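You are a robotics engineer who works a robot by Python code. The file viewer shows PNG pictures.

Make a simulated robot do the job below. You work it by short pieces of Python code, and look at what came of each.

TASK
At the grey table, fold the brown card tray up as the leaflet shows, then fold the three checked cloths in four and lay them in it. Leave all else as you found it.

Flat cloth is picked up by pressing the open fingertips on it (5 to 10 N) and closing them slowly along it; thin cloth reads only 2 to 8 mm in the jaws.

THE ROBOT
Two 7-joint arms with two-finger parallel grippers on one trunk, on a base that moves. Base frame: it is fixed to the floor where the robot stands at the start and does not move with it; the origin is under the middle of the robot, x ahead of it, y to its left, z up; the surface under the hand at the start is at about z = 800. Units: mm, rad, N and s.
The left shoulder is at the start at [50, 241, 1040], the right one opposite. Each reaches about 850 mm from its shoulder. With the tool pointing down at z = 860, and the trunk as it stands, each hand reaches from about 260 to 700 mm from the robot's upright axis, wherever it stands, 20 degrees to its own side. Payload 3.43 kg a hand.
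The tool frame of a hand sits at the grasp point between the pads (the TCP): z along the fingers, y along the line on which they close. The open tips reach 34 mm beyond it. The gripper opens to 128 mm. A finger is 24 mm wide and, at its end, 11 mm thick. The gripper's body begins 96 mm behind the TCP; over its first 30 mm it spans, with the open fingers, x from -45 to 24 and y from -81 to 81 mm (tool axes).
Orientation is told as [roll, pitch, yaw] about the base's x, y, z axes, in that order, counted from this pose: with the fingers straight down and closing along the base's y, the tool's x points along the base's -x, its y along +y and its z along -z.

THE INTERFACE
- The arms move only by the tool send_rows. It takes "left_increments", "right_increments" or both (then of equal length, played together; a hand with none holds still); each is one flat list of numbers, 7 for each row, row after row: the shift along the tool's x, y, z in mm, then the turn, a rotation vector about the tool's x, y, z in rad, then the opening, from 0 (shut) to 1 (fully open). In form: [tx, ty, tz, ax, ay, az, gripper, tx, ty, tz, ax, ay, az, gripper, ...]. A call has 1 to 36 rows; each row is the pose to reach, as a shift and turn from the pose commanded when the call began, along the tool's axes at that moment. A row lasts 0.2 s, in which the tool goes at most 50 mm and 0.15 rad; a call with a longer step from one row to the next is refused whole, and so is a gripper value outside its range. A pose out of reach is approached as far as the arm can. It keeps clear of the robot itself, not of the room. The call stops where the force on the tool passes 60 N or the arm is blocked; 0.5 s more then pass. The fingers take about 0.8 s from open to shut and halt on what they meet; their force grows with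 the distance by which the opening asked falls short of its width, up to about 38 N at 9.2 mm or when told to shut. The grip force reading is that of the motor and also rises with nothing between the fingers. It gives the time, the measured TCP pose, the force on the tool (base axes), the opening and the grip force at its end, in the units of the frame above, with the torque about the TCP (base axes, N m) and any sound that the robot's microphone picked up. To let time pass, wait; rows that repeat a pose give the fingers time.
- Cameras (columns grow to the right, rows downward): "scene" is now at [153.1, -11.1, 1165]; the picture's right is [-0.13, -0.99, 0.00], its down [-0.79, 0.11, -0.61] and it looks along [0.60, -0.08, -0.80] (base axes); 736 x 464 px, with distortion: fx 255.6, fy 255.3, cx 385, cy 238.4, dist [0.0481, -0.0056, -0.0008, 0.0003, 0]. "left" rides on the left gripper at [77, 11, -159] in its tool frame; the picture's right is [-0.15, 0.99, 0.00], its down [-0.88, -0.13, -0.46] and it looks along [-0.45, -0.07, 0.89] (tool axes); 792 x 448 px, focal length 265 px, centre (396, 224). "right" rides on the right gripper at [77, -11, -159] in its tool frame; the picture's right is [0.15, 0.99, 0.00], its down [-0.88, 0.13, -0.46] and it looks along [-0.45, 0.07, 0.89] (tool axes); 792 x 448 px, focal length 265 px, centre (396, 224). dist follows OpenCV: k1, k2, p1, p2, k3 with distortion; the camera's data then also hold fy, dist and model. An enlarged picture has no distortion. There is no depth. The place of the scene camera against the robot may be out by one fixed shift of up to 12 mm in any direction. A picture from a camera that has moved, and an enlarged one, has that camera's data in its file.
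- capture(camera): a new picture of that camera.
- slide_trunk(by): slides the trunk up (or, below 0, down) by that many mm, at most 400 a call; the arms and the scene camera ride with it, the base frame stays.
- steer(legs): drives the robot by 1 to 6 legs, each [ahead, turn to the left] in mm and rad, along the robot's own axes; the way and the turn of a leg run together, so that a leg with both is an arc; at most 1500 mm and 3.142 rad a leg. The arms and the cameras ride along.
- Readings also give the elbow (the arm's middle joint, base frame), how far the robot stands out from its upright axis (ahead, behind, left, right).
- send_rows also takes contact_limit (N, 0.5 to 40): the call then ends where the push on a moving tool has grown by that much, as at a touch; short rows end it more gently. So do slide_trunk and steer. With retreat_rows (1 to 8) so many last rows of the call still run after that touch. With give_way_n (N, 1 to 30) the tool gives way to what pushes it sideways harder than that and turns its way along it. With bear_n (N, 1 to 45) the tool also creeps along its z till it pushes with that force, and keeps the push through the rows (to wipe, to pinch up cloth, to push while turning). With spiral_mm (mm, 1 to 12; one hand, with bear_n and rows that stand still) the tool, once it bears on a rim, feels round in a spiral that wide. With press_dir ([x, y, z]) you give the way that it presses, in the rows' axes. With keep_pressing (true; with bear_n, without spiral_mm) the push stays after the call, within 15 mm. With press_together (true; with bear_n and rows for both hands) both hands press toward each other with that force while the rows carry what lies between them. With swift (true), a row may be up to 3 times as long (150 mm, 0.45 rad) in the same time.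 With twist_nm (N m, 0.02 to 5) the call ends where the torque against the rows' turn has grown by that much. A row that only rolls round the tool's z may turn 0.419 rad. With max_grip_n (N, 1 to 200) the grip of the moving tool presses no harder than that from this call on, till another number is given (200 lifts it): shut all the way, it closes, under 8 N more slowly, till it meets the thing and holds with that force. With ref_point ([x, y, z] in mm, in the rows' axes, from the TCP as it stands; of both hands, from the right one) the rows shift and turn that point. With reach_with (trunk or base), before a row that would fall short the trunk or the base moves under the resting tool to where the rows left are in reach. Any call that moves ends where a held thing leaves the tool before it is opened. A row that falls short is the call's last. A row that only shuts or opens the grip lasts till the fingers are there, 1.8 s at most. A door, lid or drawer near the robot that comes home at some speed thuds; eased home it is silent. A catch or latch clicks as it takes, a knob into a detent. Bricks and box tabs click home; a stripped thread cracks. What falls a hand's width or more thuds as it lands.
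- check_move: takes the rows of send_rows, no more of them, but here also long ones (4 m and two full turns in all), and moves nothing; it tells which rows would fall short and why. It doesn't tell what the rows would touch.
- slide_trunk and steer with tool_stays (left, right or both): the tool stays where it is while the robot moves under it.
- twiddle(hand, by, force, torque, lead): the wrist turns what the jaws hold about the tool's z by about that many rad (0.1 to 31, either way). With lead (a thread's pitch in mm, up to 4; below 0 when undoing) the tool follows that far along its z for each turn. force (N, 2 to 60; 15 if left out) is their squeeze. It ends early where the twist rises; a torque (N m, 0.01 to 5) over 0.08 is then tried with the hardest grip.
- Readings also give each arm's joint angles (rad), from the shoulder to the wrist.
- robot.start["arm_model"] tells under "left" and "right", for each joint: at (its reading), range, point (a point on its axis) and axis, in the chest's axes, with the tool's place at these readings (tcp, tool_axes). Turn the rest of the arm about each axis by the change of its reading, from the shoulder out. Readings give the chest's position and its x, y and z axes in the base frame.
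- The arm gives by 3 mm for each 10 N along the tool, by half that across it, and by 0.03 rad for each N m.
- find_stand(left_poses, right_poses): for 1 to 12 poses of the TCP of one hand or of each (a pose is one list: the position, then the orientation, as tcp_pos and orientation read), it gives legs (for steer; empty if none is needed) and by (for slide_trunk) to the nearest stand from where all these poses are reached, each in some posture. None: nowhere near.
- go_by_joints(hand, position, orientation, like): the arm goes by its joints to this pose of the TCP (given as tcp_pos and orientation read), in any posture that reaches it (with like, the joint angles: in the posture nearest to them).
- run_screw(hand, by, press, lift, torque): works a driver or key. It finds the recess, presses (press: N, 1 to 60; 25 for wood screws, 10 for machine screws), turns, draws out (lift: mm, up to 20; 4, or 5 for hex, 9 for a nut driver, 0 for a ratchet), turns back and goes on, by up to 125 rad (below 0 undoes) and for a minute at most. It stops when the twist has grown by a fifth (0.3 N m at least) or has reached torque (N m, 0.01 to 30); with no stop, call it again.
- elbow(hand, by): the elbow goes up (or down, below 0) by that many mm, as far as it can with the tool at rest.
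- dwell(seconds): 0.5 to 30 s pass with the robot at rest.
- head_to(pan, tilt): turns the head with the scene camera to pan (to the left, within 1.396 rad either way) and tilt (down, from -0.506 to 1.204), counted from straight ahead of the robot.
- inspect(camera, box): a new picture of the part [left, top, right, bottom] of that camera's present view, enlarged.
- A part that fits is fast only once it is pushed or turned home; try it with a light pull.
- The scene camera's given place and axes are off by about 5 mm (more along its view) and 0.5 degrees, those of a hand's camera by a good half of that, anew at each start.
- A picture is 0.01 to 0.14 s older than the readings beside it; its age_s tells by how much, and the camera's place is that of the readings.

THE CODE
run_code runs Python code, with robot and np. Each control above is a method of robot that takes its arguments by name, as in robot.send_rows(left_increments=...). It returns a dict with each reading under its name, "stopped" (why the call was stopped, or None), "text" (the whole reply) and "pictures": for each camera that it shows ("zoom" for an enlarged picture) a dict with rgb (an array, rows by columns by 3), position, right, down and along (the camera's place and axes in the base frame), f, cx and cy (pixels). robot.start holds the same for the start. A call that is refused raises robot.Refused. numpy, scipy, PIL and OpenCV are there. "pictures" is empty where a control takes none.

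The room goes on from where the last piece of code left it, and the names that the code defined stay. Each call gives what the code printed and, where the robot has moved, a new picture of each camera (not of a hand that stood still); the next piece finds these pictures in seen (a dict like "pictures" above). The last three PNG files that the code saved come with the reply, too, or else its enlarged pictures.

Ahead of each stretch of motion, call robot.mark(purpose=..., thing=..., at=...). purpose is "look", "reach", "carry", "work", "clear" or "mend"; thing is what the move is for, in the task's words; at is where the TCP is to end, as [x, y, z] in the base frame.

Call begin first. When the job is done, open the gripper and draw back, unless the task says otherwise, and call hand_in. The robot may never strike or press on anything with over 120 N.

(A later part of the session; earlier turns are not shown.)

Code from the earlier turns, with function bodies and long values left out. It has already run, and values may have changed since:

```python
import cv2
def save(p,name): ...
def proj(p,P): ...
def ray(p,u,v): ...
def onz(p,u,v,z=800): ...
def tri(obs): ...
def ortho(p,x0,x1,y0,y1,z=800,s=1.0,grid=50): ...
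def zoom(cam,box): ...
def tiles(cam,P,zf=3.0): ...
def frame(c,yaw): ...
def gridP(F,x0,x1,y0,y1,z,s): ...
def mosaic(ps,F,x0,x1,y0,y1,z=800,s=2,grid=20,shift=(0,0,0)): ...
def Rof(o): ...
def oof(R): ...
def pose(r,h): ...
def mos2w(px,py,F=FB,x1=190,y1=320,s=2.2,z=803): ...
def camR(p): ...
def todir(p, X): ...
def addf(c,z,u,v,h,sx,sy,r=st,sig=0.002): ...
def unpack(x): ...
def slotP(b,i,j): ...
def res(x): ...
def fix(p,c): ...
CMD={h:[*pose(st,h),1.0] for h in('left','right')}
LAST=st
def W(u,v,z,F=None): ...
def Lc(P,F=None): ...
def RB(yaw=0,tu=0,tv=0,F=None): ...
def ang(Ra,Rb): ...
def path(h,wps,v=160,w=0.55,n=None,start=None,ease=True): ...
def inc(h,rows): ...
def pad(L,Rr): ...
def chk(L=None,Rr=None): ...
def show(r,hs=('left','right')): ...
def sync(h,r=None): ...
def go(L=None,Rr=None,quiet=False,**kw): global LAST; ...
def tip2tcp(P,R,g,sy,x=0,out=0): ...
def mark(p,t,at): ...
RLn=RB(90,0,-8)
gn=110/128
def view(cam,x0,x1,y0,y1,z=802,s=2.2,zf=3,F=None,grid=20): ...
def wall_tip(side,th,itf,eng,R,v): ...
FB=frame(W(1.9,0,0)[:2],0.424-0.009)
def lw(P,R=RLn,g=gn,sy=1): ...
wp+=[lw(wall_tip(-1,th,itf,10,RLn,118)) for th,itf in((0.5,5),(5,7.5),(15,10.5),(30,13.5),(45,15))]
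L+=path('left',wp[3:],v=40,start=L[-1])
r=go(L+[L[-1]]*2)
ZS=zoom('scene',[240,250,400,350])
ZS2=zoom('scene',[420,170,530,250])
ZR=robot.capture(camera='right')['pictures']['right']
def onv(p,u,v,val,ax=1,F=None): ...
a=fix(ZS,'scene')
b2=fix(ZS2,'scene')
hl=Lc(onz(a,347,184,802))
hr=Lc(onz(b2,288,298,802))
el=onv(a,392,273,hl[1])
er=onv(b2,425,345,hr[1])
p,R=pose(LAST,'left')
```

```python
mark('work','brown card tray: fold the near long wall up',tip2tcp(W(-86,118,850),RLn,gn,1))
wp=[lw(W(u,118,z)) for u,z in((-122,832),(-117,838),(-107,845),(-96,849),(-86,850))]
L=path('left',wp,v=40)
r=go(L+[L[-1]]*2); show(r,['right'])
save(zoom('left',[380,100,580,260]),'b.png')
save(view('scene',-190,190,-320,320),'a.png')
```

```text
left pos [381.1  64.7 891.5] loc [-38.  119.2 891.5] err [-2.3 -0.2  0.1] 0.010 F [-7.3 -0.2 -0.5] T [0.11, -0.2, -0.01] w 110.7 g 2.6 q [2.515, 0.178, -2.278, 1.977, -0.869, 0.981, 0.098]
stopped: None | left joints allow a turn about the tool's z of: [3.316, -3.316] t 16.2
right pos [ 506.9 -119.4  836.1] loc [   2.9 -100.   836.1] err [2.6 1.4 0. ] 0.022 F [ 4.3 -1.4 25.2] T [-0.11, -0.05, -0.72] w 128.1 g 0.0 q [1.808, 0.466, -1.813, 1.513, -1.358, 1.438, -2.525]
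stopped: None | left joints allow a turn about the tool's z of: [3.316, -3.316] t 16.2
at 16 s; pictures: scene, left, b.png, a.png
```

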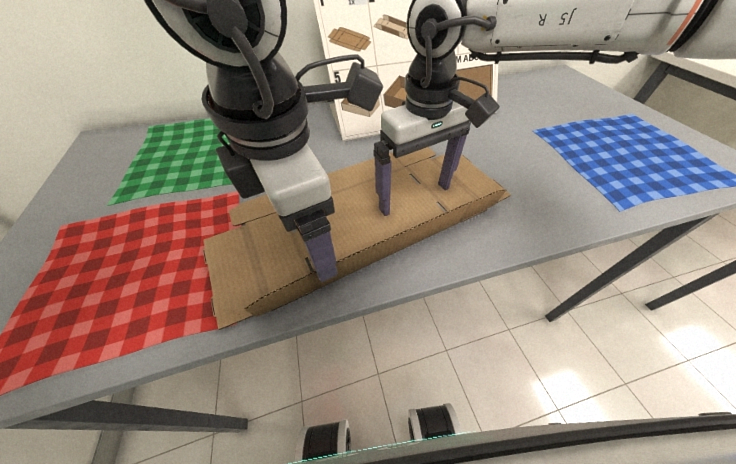

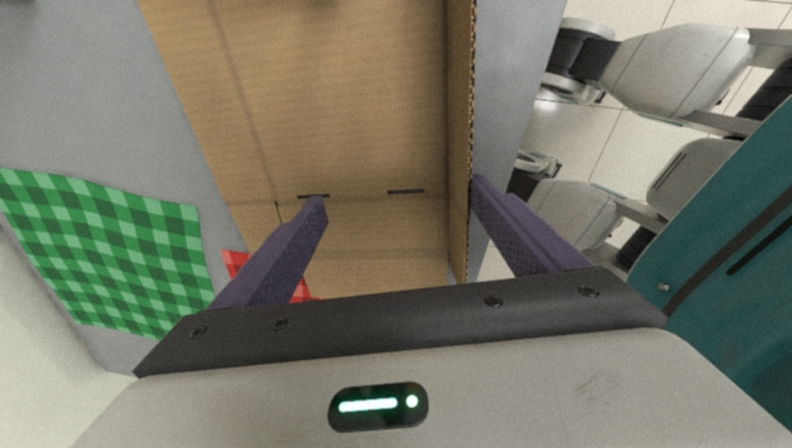

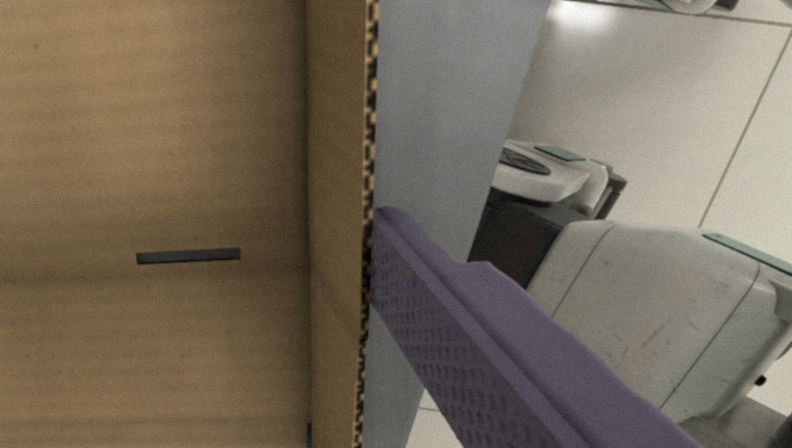

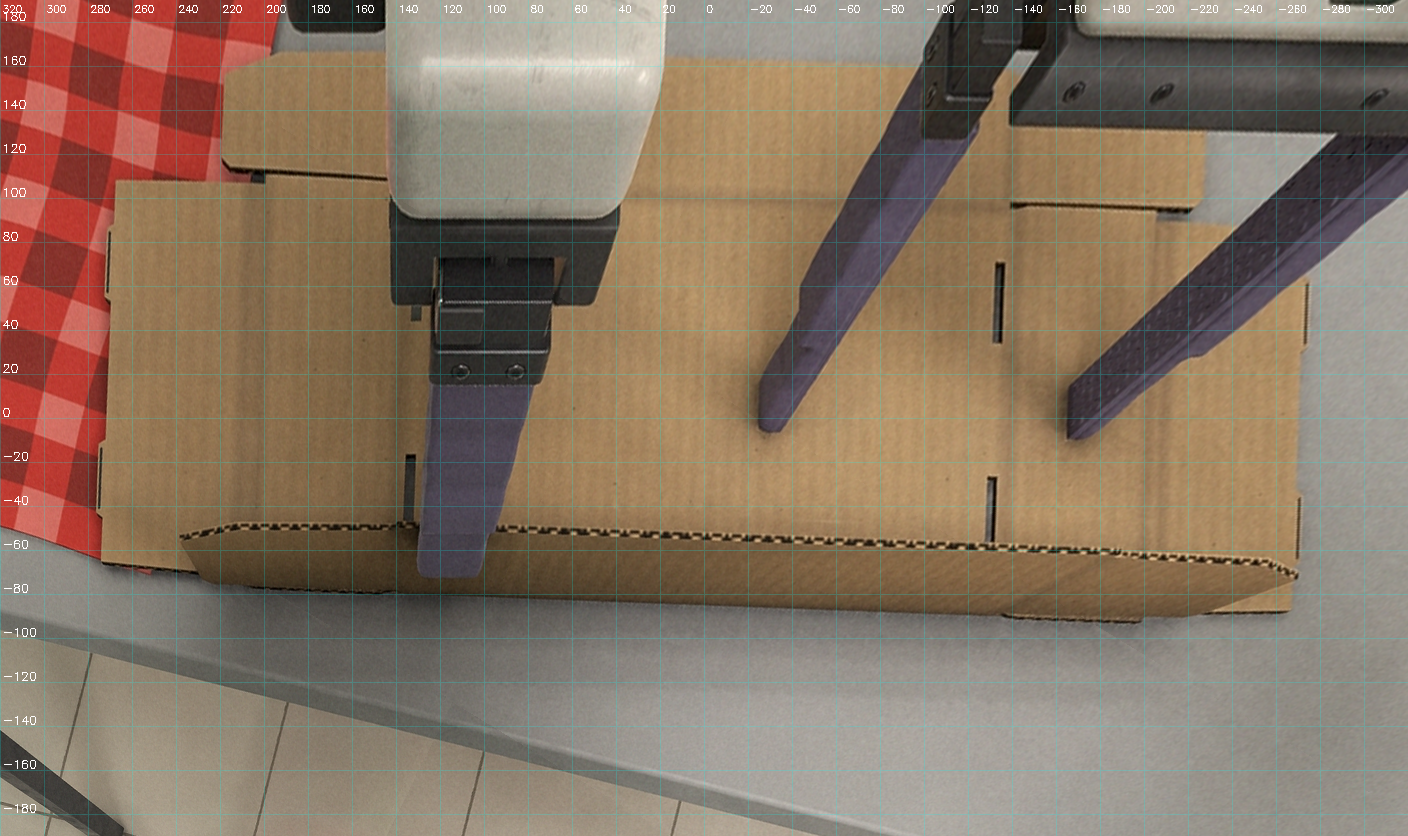

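```python
wp=[lw(W(u,118,z)) for u,z in((-70,854),(-56,850),(-43,843))]
L=path('left',wp,v=45)
r=go(L+[L[-1]]*2); show(r,['right'])
save(view('scene',-190,190,-320,320),'a.png')
wp=[lw(W(u,118,z)) for u,z in((-58,853),(-75,857),(-92,857))]
L=path('left',wp,v=60)
r=go(L+[L[-1]]*1); show(r,['right'])
save(view('scene',-190,190,-320,320),'b.png')
save(zoom('left',[380,100,580,260]),'c.png')
```

```text
left pos [420.3  81.8 884.7] loc [  4.8 119.  884.7] err [-2.4 -0.5  0.3] 0.010 F [-5.6 -1.7  0.6] T [0.13, 0.14, -0.11] w 110.7 g 2.3 q [2.395, 0.253, -2.265, 1.88, -0.977, 1.056, 0.049]
stopped: None | left joints allow a turn about the tool's z of: [3.142, -3.142] t 18.0
right pos [ 506.8 -119.4  836.1] loc [   2.8 -100.   836.1] err [2.5 1.4 0. ] 0.022 F [ 4.3 -1.2 25.2] T [-0.08, -0.02, -0.71] w 128.1 g 0.0 q [1.808, 0.466, -1.815, 1.513, -1.36, 1.436, -2.525]
stopped: None | left joints allow a turn about the tool's z of: [3.142, -3.142] t 18.0
left pos [377.6  63.2 898.6] loc [-41.8 119.2 898.6] err [-0.3  0.7  0.2] 0.005 F [-0.1  0.1 -2.3] T [0.0, 0.26, -0.09] w 110.1 g 0.0 q [2.471, 0.225, -2.197, 1.986, -0.944, 1.054, 0.171]
stopped: None | left joints allow a turn about the tool's z of: [3.316, -3.316] t 19.6
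right pos [ 506.9 -119.4  836.1] loc [   2.9 -100.   836.1] err [2.6 1.4 0. ] 0.021 F [ 3.9 -1.2 25.5] T [-0.12, 0.0, -0.7] w 128.1 g 0.0 q [1.808, 0.466, -1.815, 1.513, -1.358, 1.438, -2.527]
stopped: None | left joints allow a turn about the tool's z of: [3.316, -3.316] t 19.6
at 20 s; pictures: scene, left, a.png, b.png, c.png
```

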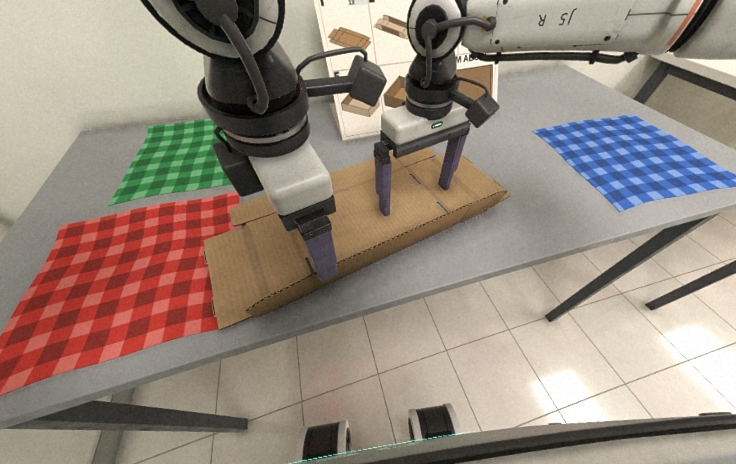

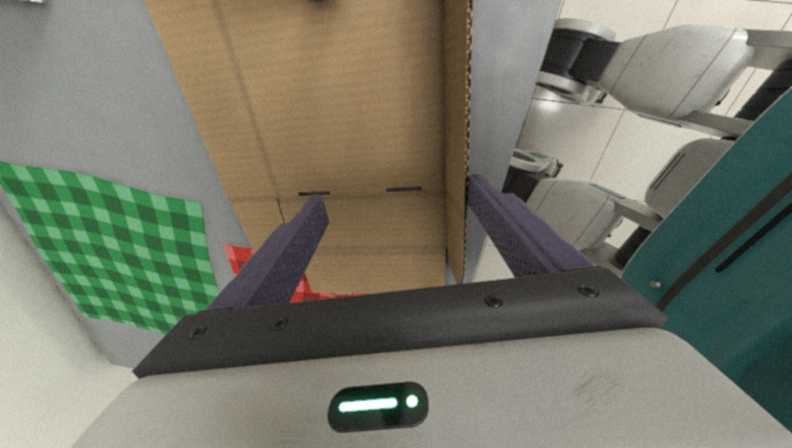

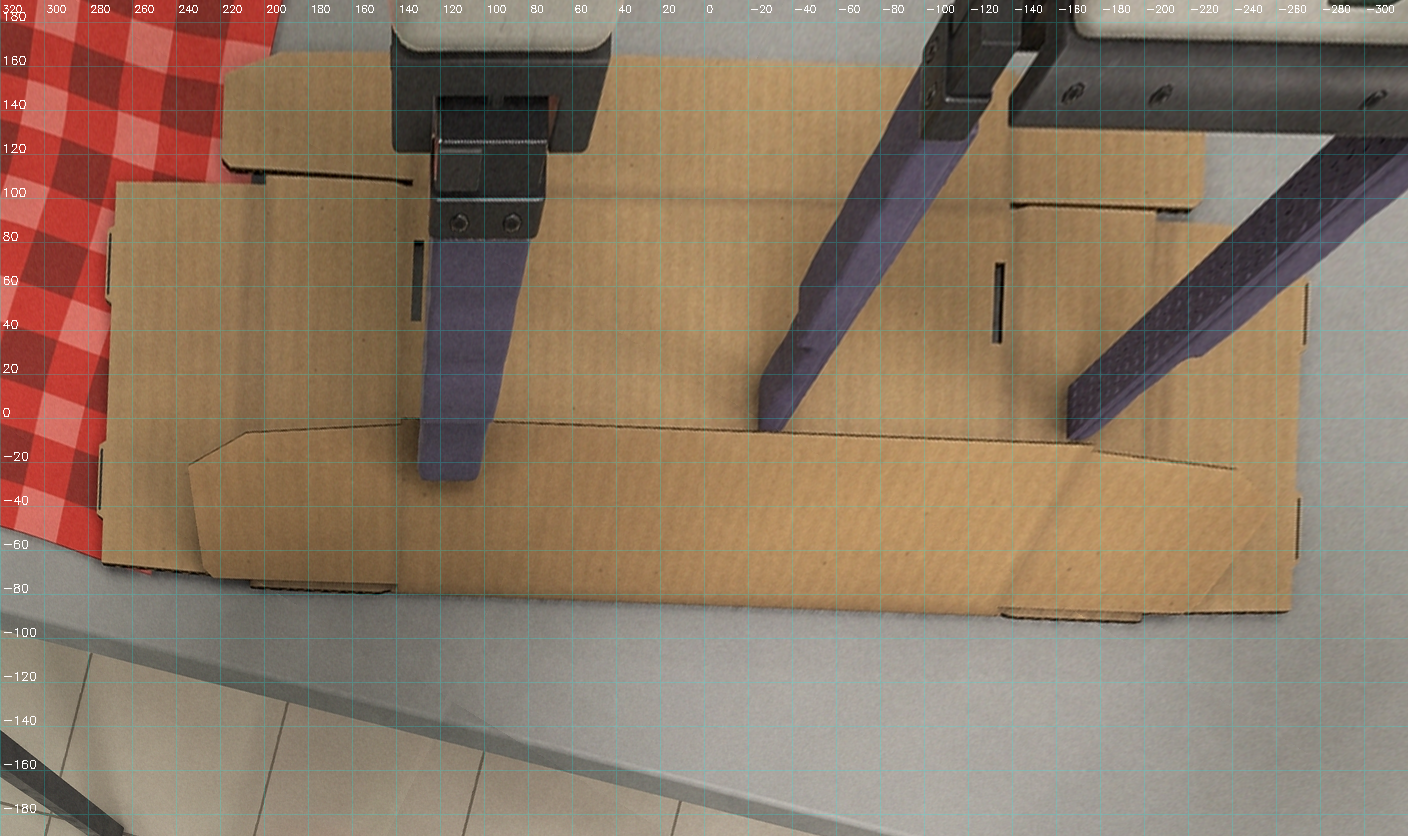

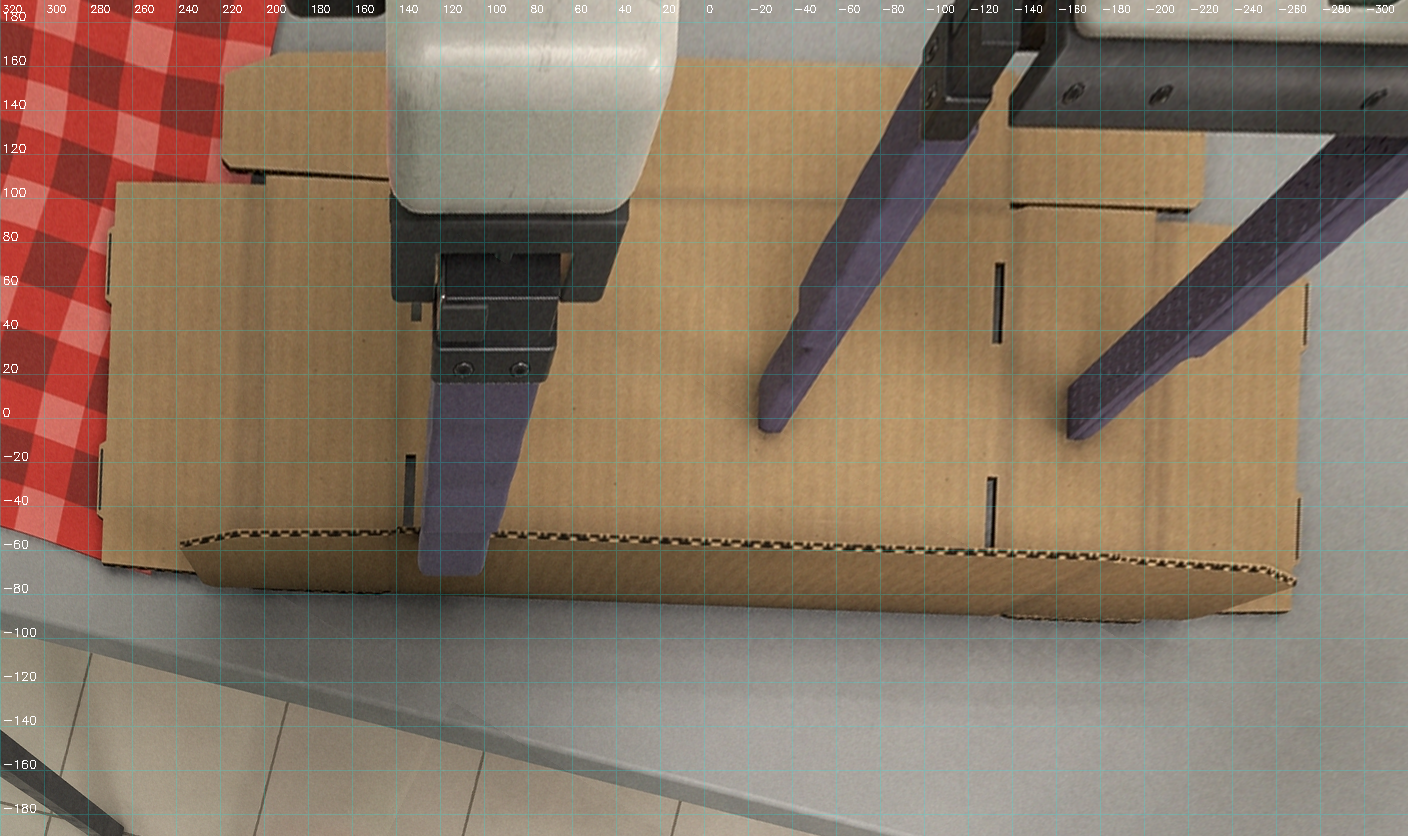

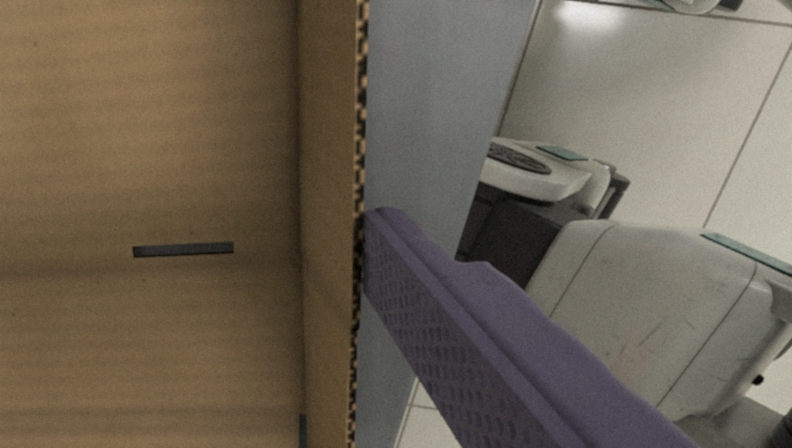

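```python
def findslots(im,F,x1,y1,s,z=802):
    g=im.astype(float); m=((g[...,0]-g[...,2])<0.12*g[...,0]+6)&(g.sum(-1)>0)
    n,lab,stt,cen=cv2.connectedComponentsWithStats(m.astype(np.uint8))
    out=[]
    for i in range(1,n):
        w,h,a=stt[i,2]/s,stt[i,3]/s,stt[i,4]/s/s
        if 28<h<42 and w<10 and a>80: out.append((x1-(cen[i,1]+.5)/s,y1-(cen[i,0]+.5)/s,h))
    return out
def refit(cams=('scene',),verbose=True,rng=25):
    global FB
    A=[];B=[]
    for c in cams:
        im=view(c,-100-rng,100+rng,-145-rng,145+rng,802,3,grid=0)
        for u,v,h in findslots(im,FB,100+rng,145+rng,3):
            if abs(abs(v)-132.2)<rng and abs(abs(u)-48.7)<rng and h>34.5:
                A.append((np.sign(u)*48.7,np.sign(v)*132.2));B.append((u,v))
                if verbose: print(c,round(u,1),round(v,1),round(h,1))
    A=np.array(A);B=np.array(B)
    a=A-A.mean(0);b_=B-B.mean(0); th=np.arctan2((a[:,0]*b_[:,1]-a[:,1]*b_[:,0]).sum(),(a*b_).sum())
    Rm=np.array([[np.cos(th),-np.sin(th)],[np.sin(th),np.cos(th)]]); t=B.mean(0)-Rm@A.mean(0)
    yaw=np.arctan2(FB[1][1,0],FB[1][0,0])+th
    FB=frame(W(t[0],t[1],0)[:2],yaw); print('shift',t,'turn',th,'->',FB[0],np.degrees(yaw))
FBold=FB
refit(('scene','left','right'))
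def oncyl(p,u,v,side,r=63.5,hu=91.5):
    o=Lc(p['position']); d=FB[1].T@ray(p,u,v); o2=np.array([o[0]-side*hu,o[2]-801]); d2=d[[0,2]]
    ts=np.roots([d2@d2,2*o2@d2,o2@o2-r*r]); out=[]
    for t in np.real(ts):
        X=o+t*d; out.append((X.round(1),round(np.degrees(np.arctan2(X[2]-801,side*X[0]-hu)),1)))
    return out
print(oncyl(b2,425,345,-1)); print(oncyl(a,392,273,-1))
save(view('scene',80,190,-260,260,802,2.7),'a.png')
save(view('left',80,190,-260,260,802,2.7),'b.png')
```

```text
left 60.8 127.2 35.7
left -36.8 130.9 36.0
right 51.0 -134.1 35.7
right -45.8 -130.4 36.3
shift [ 7.336 -1.596] turn -0.03618350378840583 -> [471.257 -27.545   0.   ] 21.70458644285788
[(array([ -97.7, -215.7,  737.8]), np.float64(-84.4)), (array([-144. , -133.3,  836.7]), np.float64(34.2))]
[(array([-97.5, 138.5, 737.8]), np.float64(-84.6)), (array([-143.9,  137.4,  836.8]), np.float64(34.3))]
at 20 s; pictures: a.png, b.png
```

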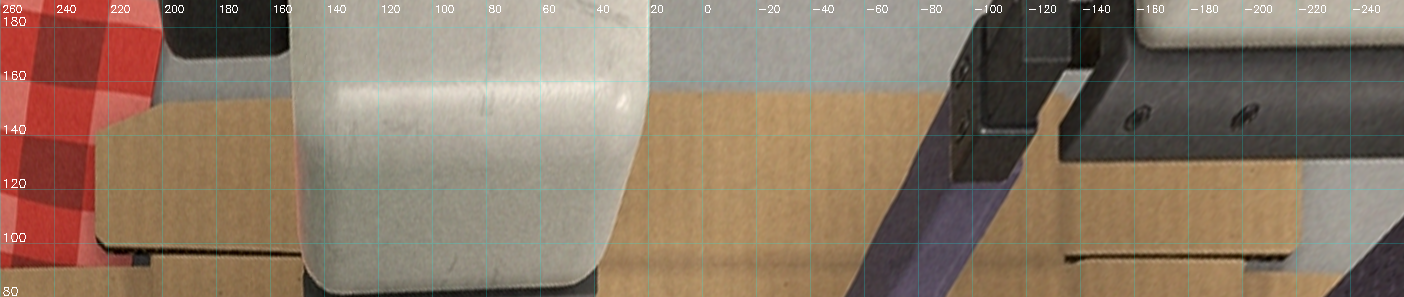

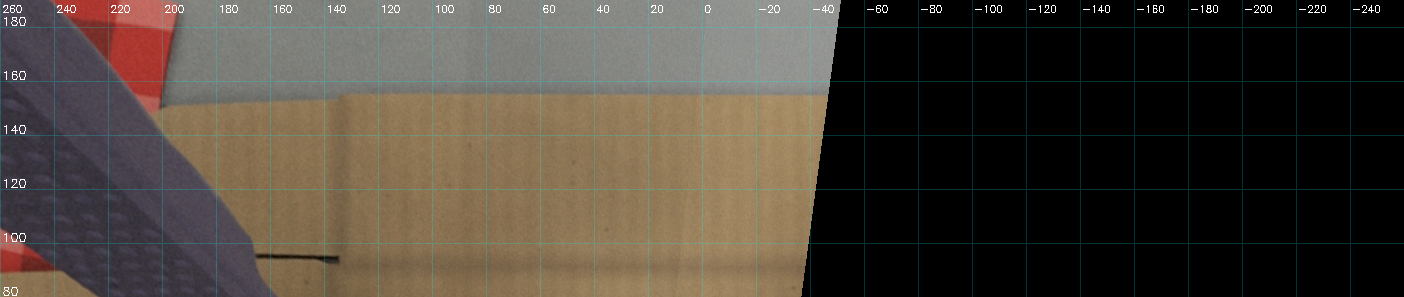

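```python
def tray_model(A):
    """A: dict of angles in degrees; returns polylines in the blank frame"""
    zc=801.2; out=[]
    for s,n in((-1,'n'),(1,'f')):
        t=np.radians(A.get(n,0)); d=np.array([s*np.cos(t),0,np.sin(t)]); nrm=np.array([-s*np.sin(t),0,np.cos(t)]); h=np.array([s*91.5,0,zc]); ev=np.array([0,1.,0])
        out.append([h-135.5*ev,h-135.5*ev+63.5*d,h+135.5*ev+63.5*d,h+135.5*ev,h-135.5*ev])
        for e,m in((1,'L'),(-1,'R')):
            a=np.radians(A.get(n+m,0)); de=e*ev*np.cos(a)+nrm*np.sin(a); o=h+e*135.5*ev
            out.append([o+x*de+y*d for x,y in((0,3),(83,3),(87.5,7),(87.5,46),(62,57.5),(0,61.5))])
    for e,m in((1,'L'),(-1,'R')):
        a,b_,c=np.radians(np.cumsum(A.get(m,(0,0,0)))); D=lambda t:np.array([0,e*np.cos(t),np.sin(t)]); eu=np.array([1.,0,0])
        p0=np.array([0,e*138.,zc]);p1=p0+64*D(a);p2=p1+7.5*D(b_);p3=p2+60.5*D(c)
        out.append([p0-93*eu,p1-93*eu,p1+93*eu,p0+93*eu]); out.append([p1-89*eu,p2-89*eu,p3-86*eu,p3+86*eu,p2+89*eu,p1+89*eu]); out.append([p2-89*eu,p2+89*eu])
        for s in(-1,1): out.append([np.array([s*u,e*v,802.3]) for u,v in((30.4,130),(67,130),(67,134.5),(30.4,134.5),(30.4,130))])
    return out
def overlay(z,cam,A,col=(0,255,255)):
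    im=z['rgb'].copy(); q=fix(z,cam)
    for pl in tray_model(A):
        P=np.array([W(*p) for p in pl]); P=np.concatenate([np.linspace(a,b_,8) for a,b_ in zip(P,P[1:])]); uv=proj(q,P)
        for a,b_ in zip(uv,uv[1:]):
            if np.abs(a).max()<3000 and np.abs(b_).max()<3000: cv2.line(im,tuple((a*16).astype(int)),tuple((b_*16).astype(int)),col,1,cv2.LINE_AA,4)
    return im
z=zoom('scene',[380,140,530,250]); save(overlay(z,'scene',dict(n=80)),'a.png')
z=zoom('left',[300,60,560,300]); save(overlay(z,'left',dict(n=80)),'b.png')
```

```text
at 20 s; pictures: a.png, b.png
```

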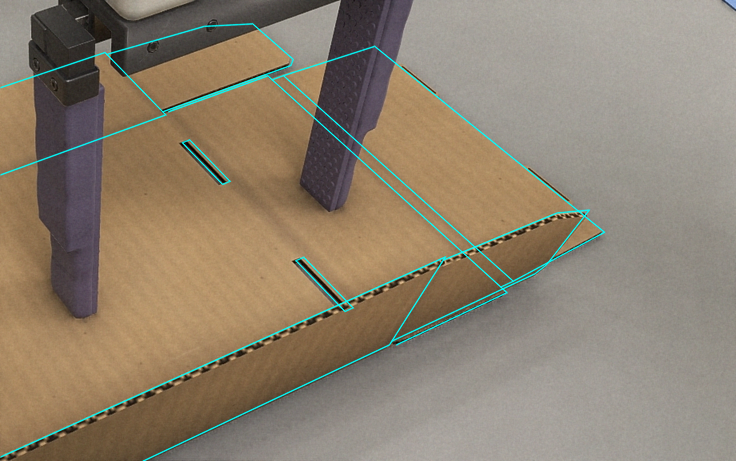

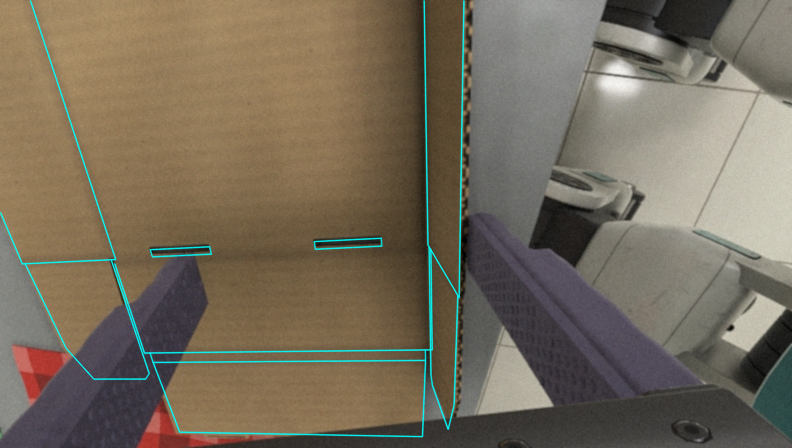

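```python
RLn=RB(90,0,-8)
def lw(P,R=RLn,g=gn,sy=1): return (tip2tcp(P,R,g,sy),R,g)
mark('work','brown card tray: set the near long wall\'s crease',lw(W(-48,118,832))[0])
wp=[lw(W(u,118,z)) for u,z in((-85,854),(-66,848),(-55,840),(-48,832))]
L=path('left',wp,v=70); L+=[L[-1]]
r=go(L)
save(overlay(zoom('scene',[380,140,530,250]),'scene',dict(n=145)),'a.png')
RLf=RB(90,0,2); print(FB[1].T@RLf[:,2])
def lf(P,R=RLf,g=1.0): return (tip2tcp(P,R,g,-1),R,g)
wp=[lw(W(u,118,z)) for u,z in((-62,848),(-84,859),(-88,874))]+[lf(W(80,112,888)),lf(W(152,110,850)),lf(W(159,110,812)),lf(W(159,110,804))]
mark('reach','brown card tray: far long wall',wp[-1][0])
L=path('left',wp[:3],v=70)[:-1]; L+=path('left',wp[3:],v=150,start=L[-1])
chk(L)
r=go(L)
save(overlay(zoom('scene',[380,140,530,250]),'scene',dict(n=88)),'b.png')
save(overlay(zoom('left',[230,130,400,270]),'left',dict(n=88)),'c.png')
```

```text
left pos [427.7  82.2 876.8] loc [  0.1 118.1 876.8] err [-2.  -0.7  3.4] 0.018 F [-7.3  0.6  6.8] T [-0.45, 0.26, -0.16] w 110.7 g 2.3 q [2.36, 0.26, -2.269, 1.857, -0.993, 1.049, -0.005]
stopped: None | left joints allow a turn about the tool's z of: [3.142, -3.142] t 21.3
[-0.035 -0.    -0.999]
every row is in reach
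left pos [519.6 110.6 840.2] loc [ 96.  110.5 840.2] err [ 0.1  0.5 -0. ] 0.004 F [ 0.   0.  -0.3] T [-0.09, 0.14, 0.08] w 128.1 g 0.1 q [2.04, 0.29, -2.21, 1.379, -0.97, 1.243, -0.363]
stopped: None | left joints allow a turn about the tool's z of: [2.618, -3.491] t 24.3
at 24 s; pictures: scene, left, a.png, b.png, c.png
```

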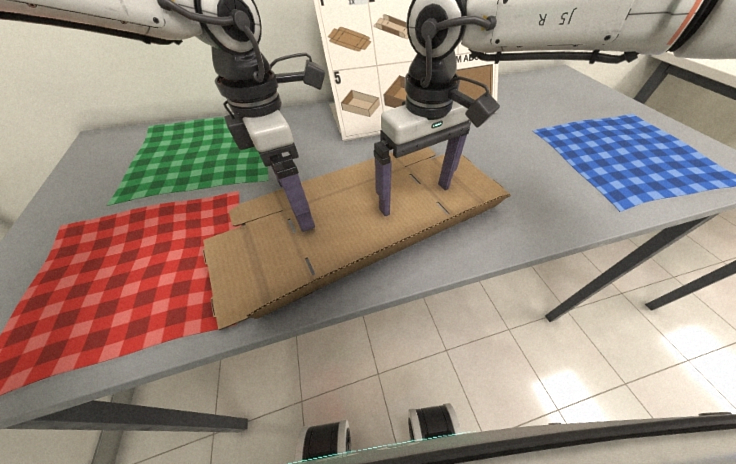

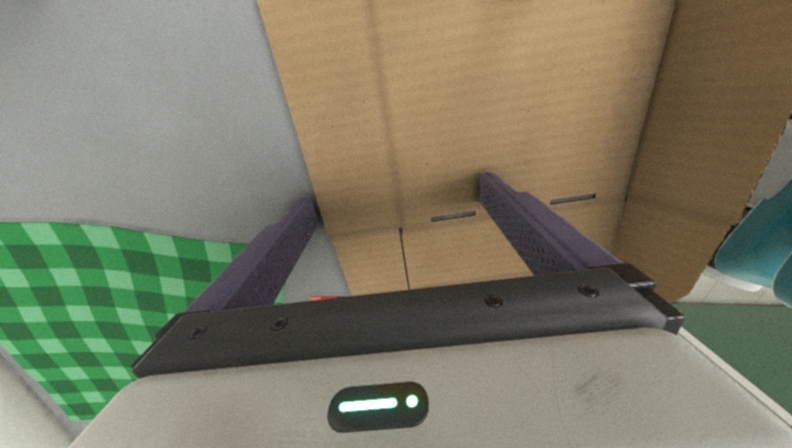

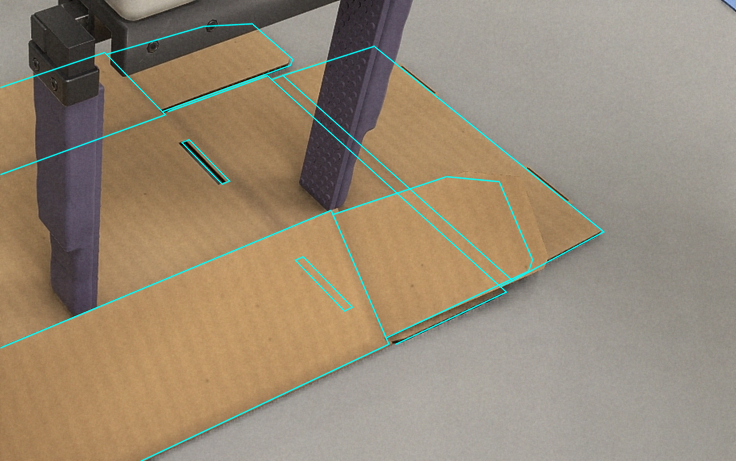

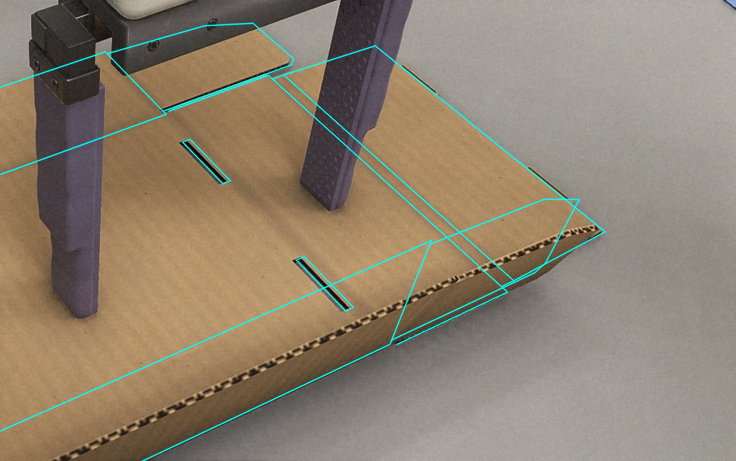

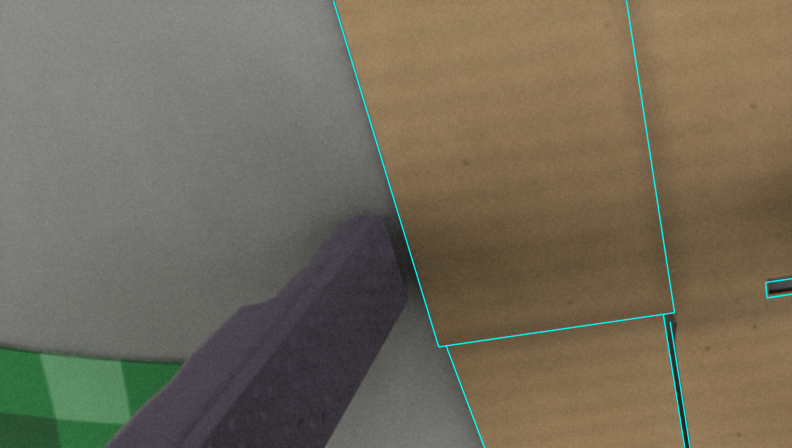

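```python
z=zoom('scene',[380,140,530,250]); 
save(np.vstack([overlay(z,'scene',dict(n=a_)) for a_ in (62,68)]),'a.png')
z=zoom('left',[560,0,792,320]); save(np.vstack([overlay(z,'left',dict(n=a_)) for a_ in (62,68)]),'b.png')
```

```text
at 24 s; pictures: a.png, b.png
```

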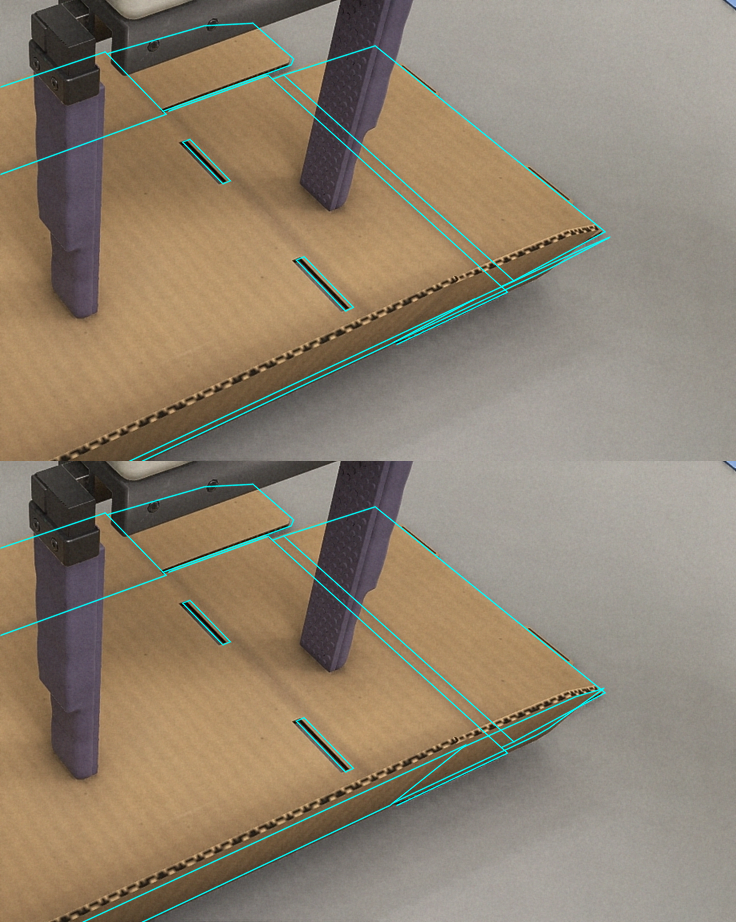

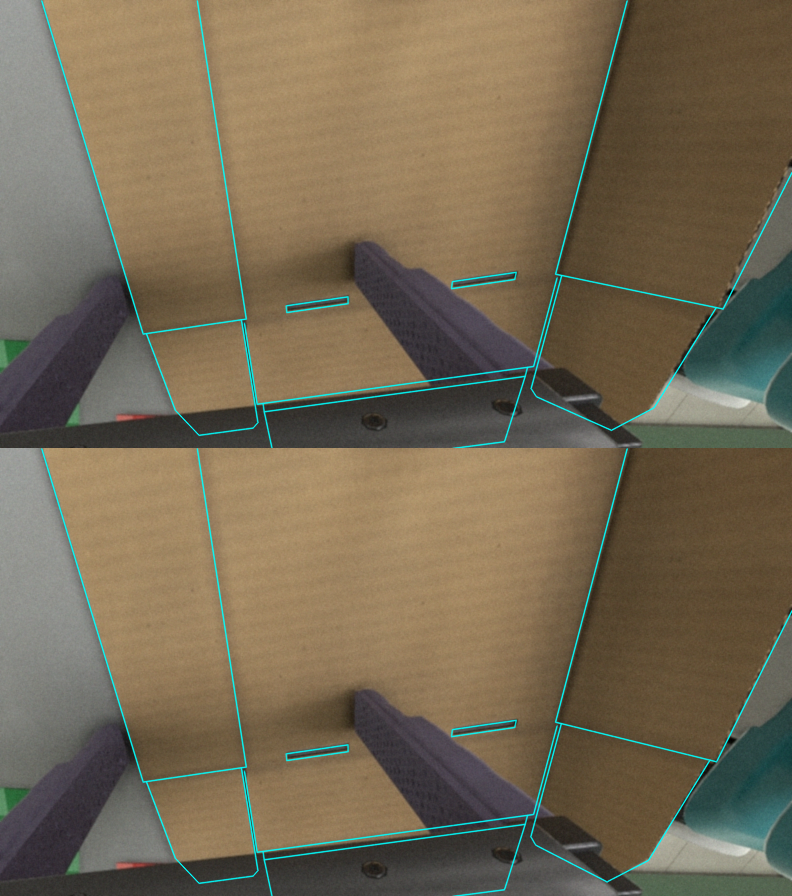

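```python
mark('work','brown card tray: fold the far long wall up',lf(W(60,110,840))[0])
L=path('left',[lf(W(158,110,796))],v=10,ease=False)
r=go(L,contact_limit=5)
p,R=pose(r,'left'); print('tip',Lc(p+R@np.array([0,-64.5,34])))
r=robot.dwell(seconds=0.5); LAST=r; show(r)
p,R=pose(r,'left'); print('tip',Lc(p+R@np.array([0,-64.5,34])))
save(zoom('left',[270,170,370,250]),'c.png')
```

```text
left pos [519.1 110.1 835.6] loc [ 95.4 110.2 835.6] err [0.5 0.4 3.4] 0.014 F [-1.2 -0.5  2.1] T [0.22, -0.28, 0.11] w 127.8 g 0.1 q [2.039, 0.29, -2.215, 1.393, -0.983, 1.222, -0.347]
stopped: None | left joints allow a turn about the tool's z of: [2.618, -3.491] t 25.5
tip [159.127 110.281 800.253]
left pos [519.1 110.1 835.6] loc [ 95.4 110.2 835.6] err [0.5 0.4 3.4] 0.014 F [-1.8 -0.2  2.9] T [0.26, -0.37, 0.08] w 127.8 g 0.1 q [2.039, 0.29, -2.215, 1.393, -0.984, 1.222, -0.347]
right pos [ 506.6 -119.4  836.1] loc [ -1.1 -98.4 836.1] err [2.3 1.4 0. ] 0.020 F [ 3.3 -1.9 26.1] T [-0.09, -0.05, -0.58] w 127.8 g 0.2 q [1.808, 0.466, -1.813, 1.511, -1.358, 1.438, -2.529]
stopped: None |  t 26.0
tip [159.127 110.281 800.253]
at 26 s; pictures: scene, left, c.png
```

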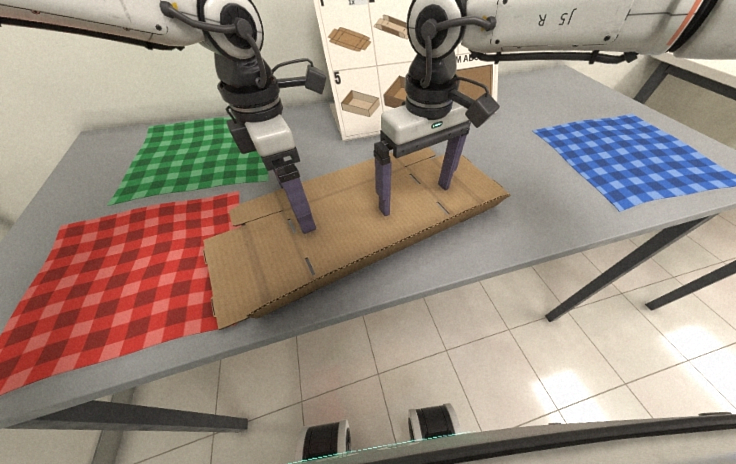

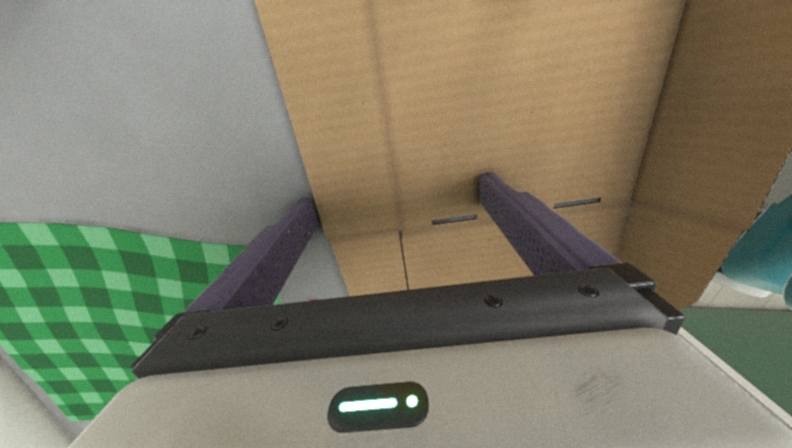

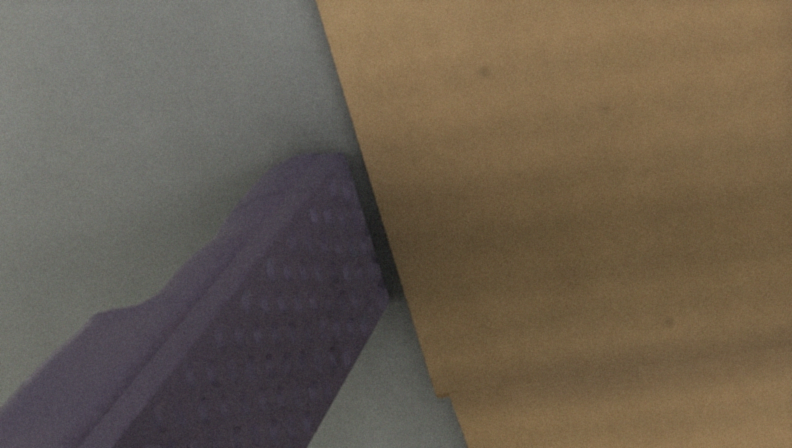

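```python
def tipof(r,h,sy):
    p,R=pose(r,h); return Lc(p+R@np.array([0,sy*(r[h+'_width']/2+.5),34]))
def tilt(r,h):
    z=FB[1].T@pose(r,h)[1][:,2]; return np.degrees(np.arcsin(z[:2]))
R1=RB(91,0,3); R2=RB(93,0,3.6)
L=path('left',[lf(W(150,110,796.3),R1),lf(W(130,110,796.3),R2)],v=22,ease=False)
r=go(L,contact_limit=12); show(r,['right'])
print(tipof(r,'left',-1),tipof(r,'left',1),tilt(r,'left'))
FBprev=FB
refit(('scene','left','right'))
print(tipof(r,'left',-1))
save(overlay(zoom('left',[270,170,370,250]),'left',dict(n=70)),'c.png')
```

```text
left pos [512.8 106.2 836.4] loc [ 88.1 108.9 836.4] err [0. 0. 0.] 0.000 F [-1.8 -0.4  1. ] T [0.12, -0.28, -0.27] w 127.8 g 0.1 q [2.042, 0.29, -2.21, 1.407, -0.976, 1.225, -0.311]
stopped: stopped in row 5 (left hand): the force on the tool changed by as much as was asked; the commanded pose now lies on the row's line, as far along as the tool got | left joints allow a turn about the tool's z of: [2.793, -3.491] / stopped in row 5 (left hand): the force on the tool changed by as much as was asked; the commanded pose now lies on the row's line, as far along as the tool got t 27.5
right pos [ 504.9 -120.   836.1] loc [ -2.9 -98.3 836.1] err [0.6 0.8 0. ] 0.006 F [ 0.1 -1.3 26.5] T [-0.33, 0.19, -0.13] w 127.8 g 0.0 q [1.806, 0.466, -1.813, 1.513, -1.356, 1.443, -2.548]
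stopped: stopped in row 5 (left hand): the force on the tool changed by as much as was asked; the commanded pose now lies on the row's line, as far along as the tool got | left joints allow a turn about the tool's z of: [2.793, -3.491] / stopped in row 5 (left hand): the force on the tool changed by as much as was asked; the commanded pose now lies on the row's line, as far along as the tool got t 27.5
[151.313 110.704 800.357] [ 22.627 107.171 804.478] [-1.836  0.064]
scene 42.6 134.6 34.7
scene -54.7 132.9 35.7
left 41.9 131.9 36.3
right 47.1 -129.8 35.3
right -49.7 -131.7 36.0
shift [-3.816  0.988] turn 0.017716575419551385 -> [467.346 -28.038   0.   ] 22.71967144182339
[157.048 106.951 800.357]
at 28 s; pictures: scene, left, c.png
```

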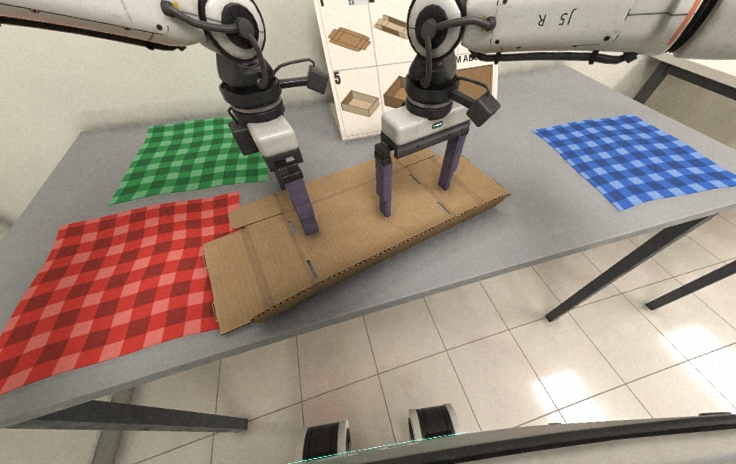

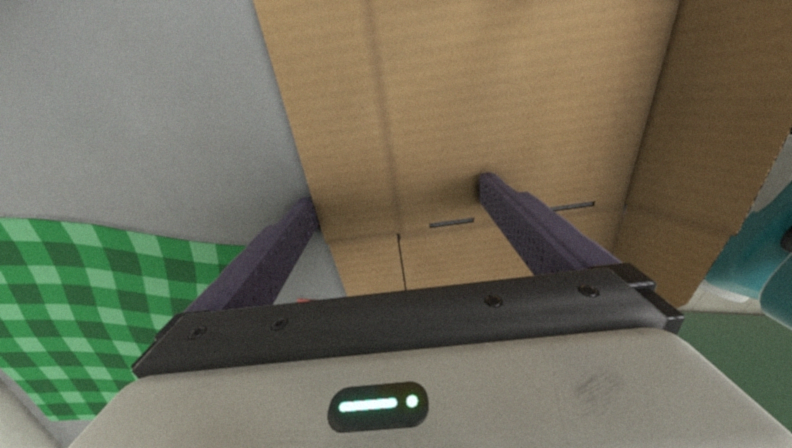

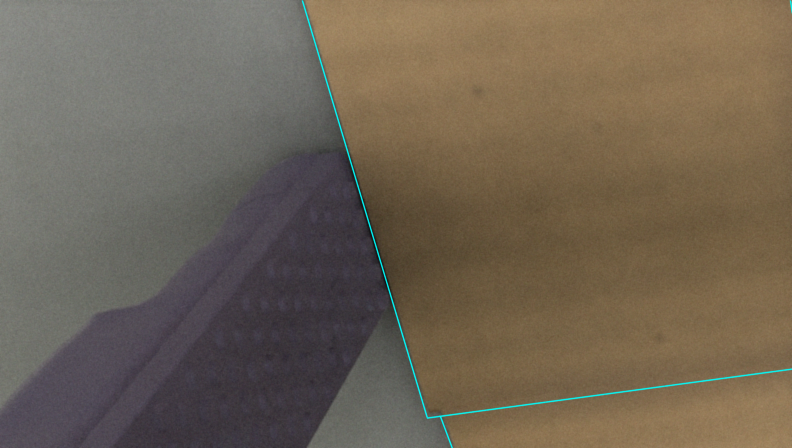

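```python
CMD['left']=list(lf(W(151,110,796.3,FBprev),RB(91,0,3,FBprev)))
R2=RB(92,0,3.6)
def ftip(th,dl,ze,v=107):
    t=np.radians(th); return W(91.5+63.5*np.cos(t)+2.5*np.sin(t)-dl,v,800.2+63.5*np.sin(t)+2.5*(1-np.cos(t))-ze)
wp=[lf(ftip(*a_),R2) for a_ in((0,8,4),(0,15,3.5),(4,17,1.5),(15,19.5,0),(25,21,0),(36,22,0.5))]
L=path('left',wp,v=35)
r=go(L+[L[-1]]); show(r,['right'])
print(tipof(r,'left',-1),tilt(r,'left'),Lc(ftip(36,22,.5)))
FBprev=FB
refit(('scene','left','right'))
print(tipof(r,'left',-1))
save(overlay(zoom('left',[260,150,420,270]),'left',dict(n=70,f=35)),'c.png')
```

```text
left pos [482.5  91.8 875.7] loc [ 60.3 104.7 875.7] err [ 0.1 -0.   0.2] 0.012 F [-0.5  1.6 -3.8] T [-0.24, -0.09, -0.14] w 128.1 g 0.1 q [2.124, 0.309, -2.159, 1.489, -0.92, 1.286, -0.216]
stopped: None | left joints allow a turn about the tool's z of: [2.967, -3.491] t 30.6
right pos [ 502.7 -121.   836. ] loc [ -3.3 -99.4 836. ] err [-1.6 -0.2 -0.1] 0.030 F [-4.5 -1.5 26.1] T [-0.22, 0.31, 0.66] w 127.5 g 0.1 q [1.806, 0.468, -1.812, 1.517, -1.353, 1.45, -2.573]
stopped: None | left joints allow a turn about the tool's z of: [2.967, -3.491] t 30.6
[122.472 107.668 837.704] [-3.611 -0.054] [122.342 107.    837.502]
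scene 33.1 134.1 35.0
scene -64.0 129.2 35.7
left 32.4 131.3 36.3
right 46.2 -130.0 35.0
right -50.7 -134.9 36.3
shift [-9.011 -0.98 ] turn 0.04990031764878836 -> [459.413 -32.422   0.   ] 25.57874903946114
[136.738 101.955 837.704]
at 31 s; pictures: scene, left, c.png
```

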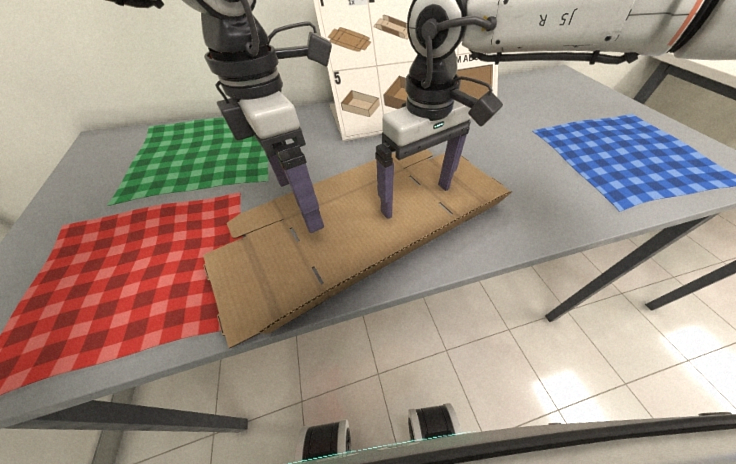

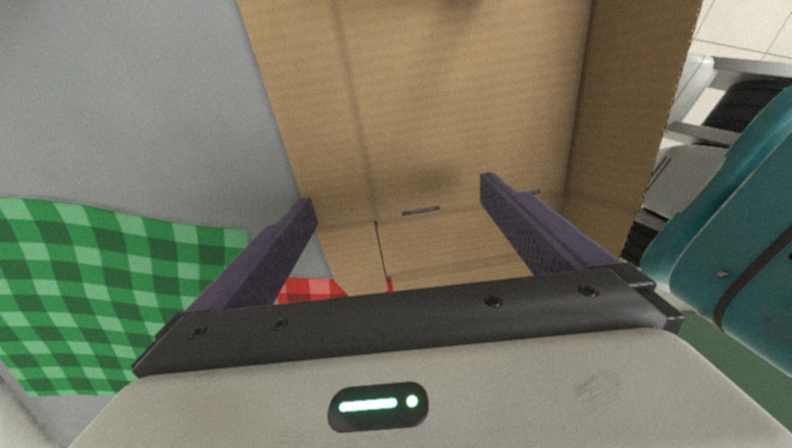

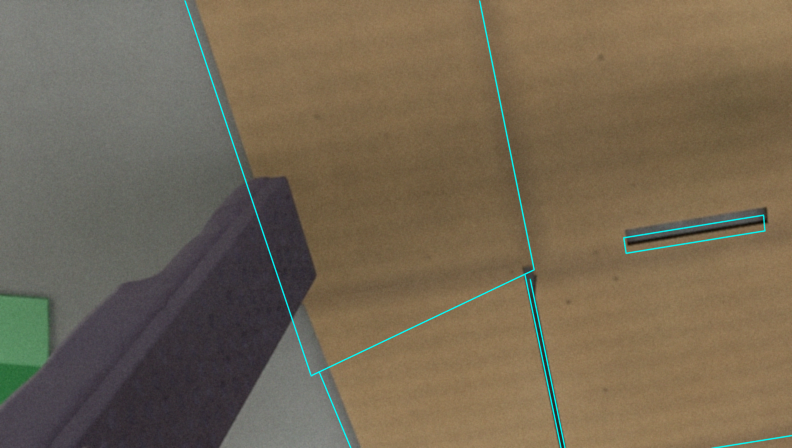

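```python
save(view('scene',80,190,-260,260,802,2.7),'a.png')
save(view('left',80,190,-260,260,802,2.7),'b.png')
z=zoom('scene',[215,160,400,250]); save(overlay(z,'scene',dict(n=70,f=0)),'c.png')
```

```text
at 31 s; pictures: a.png, b.png, c.png
```

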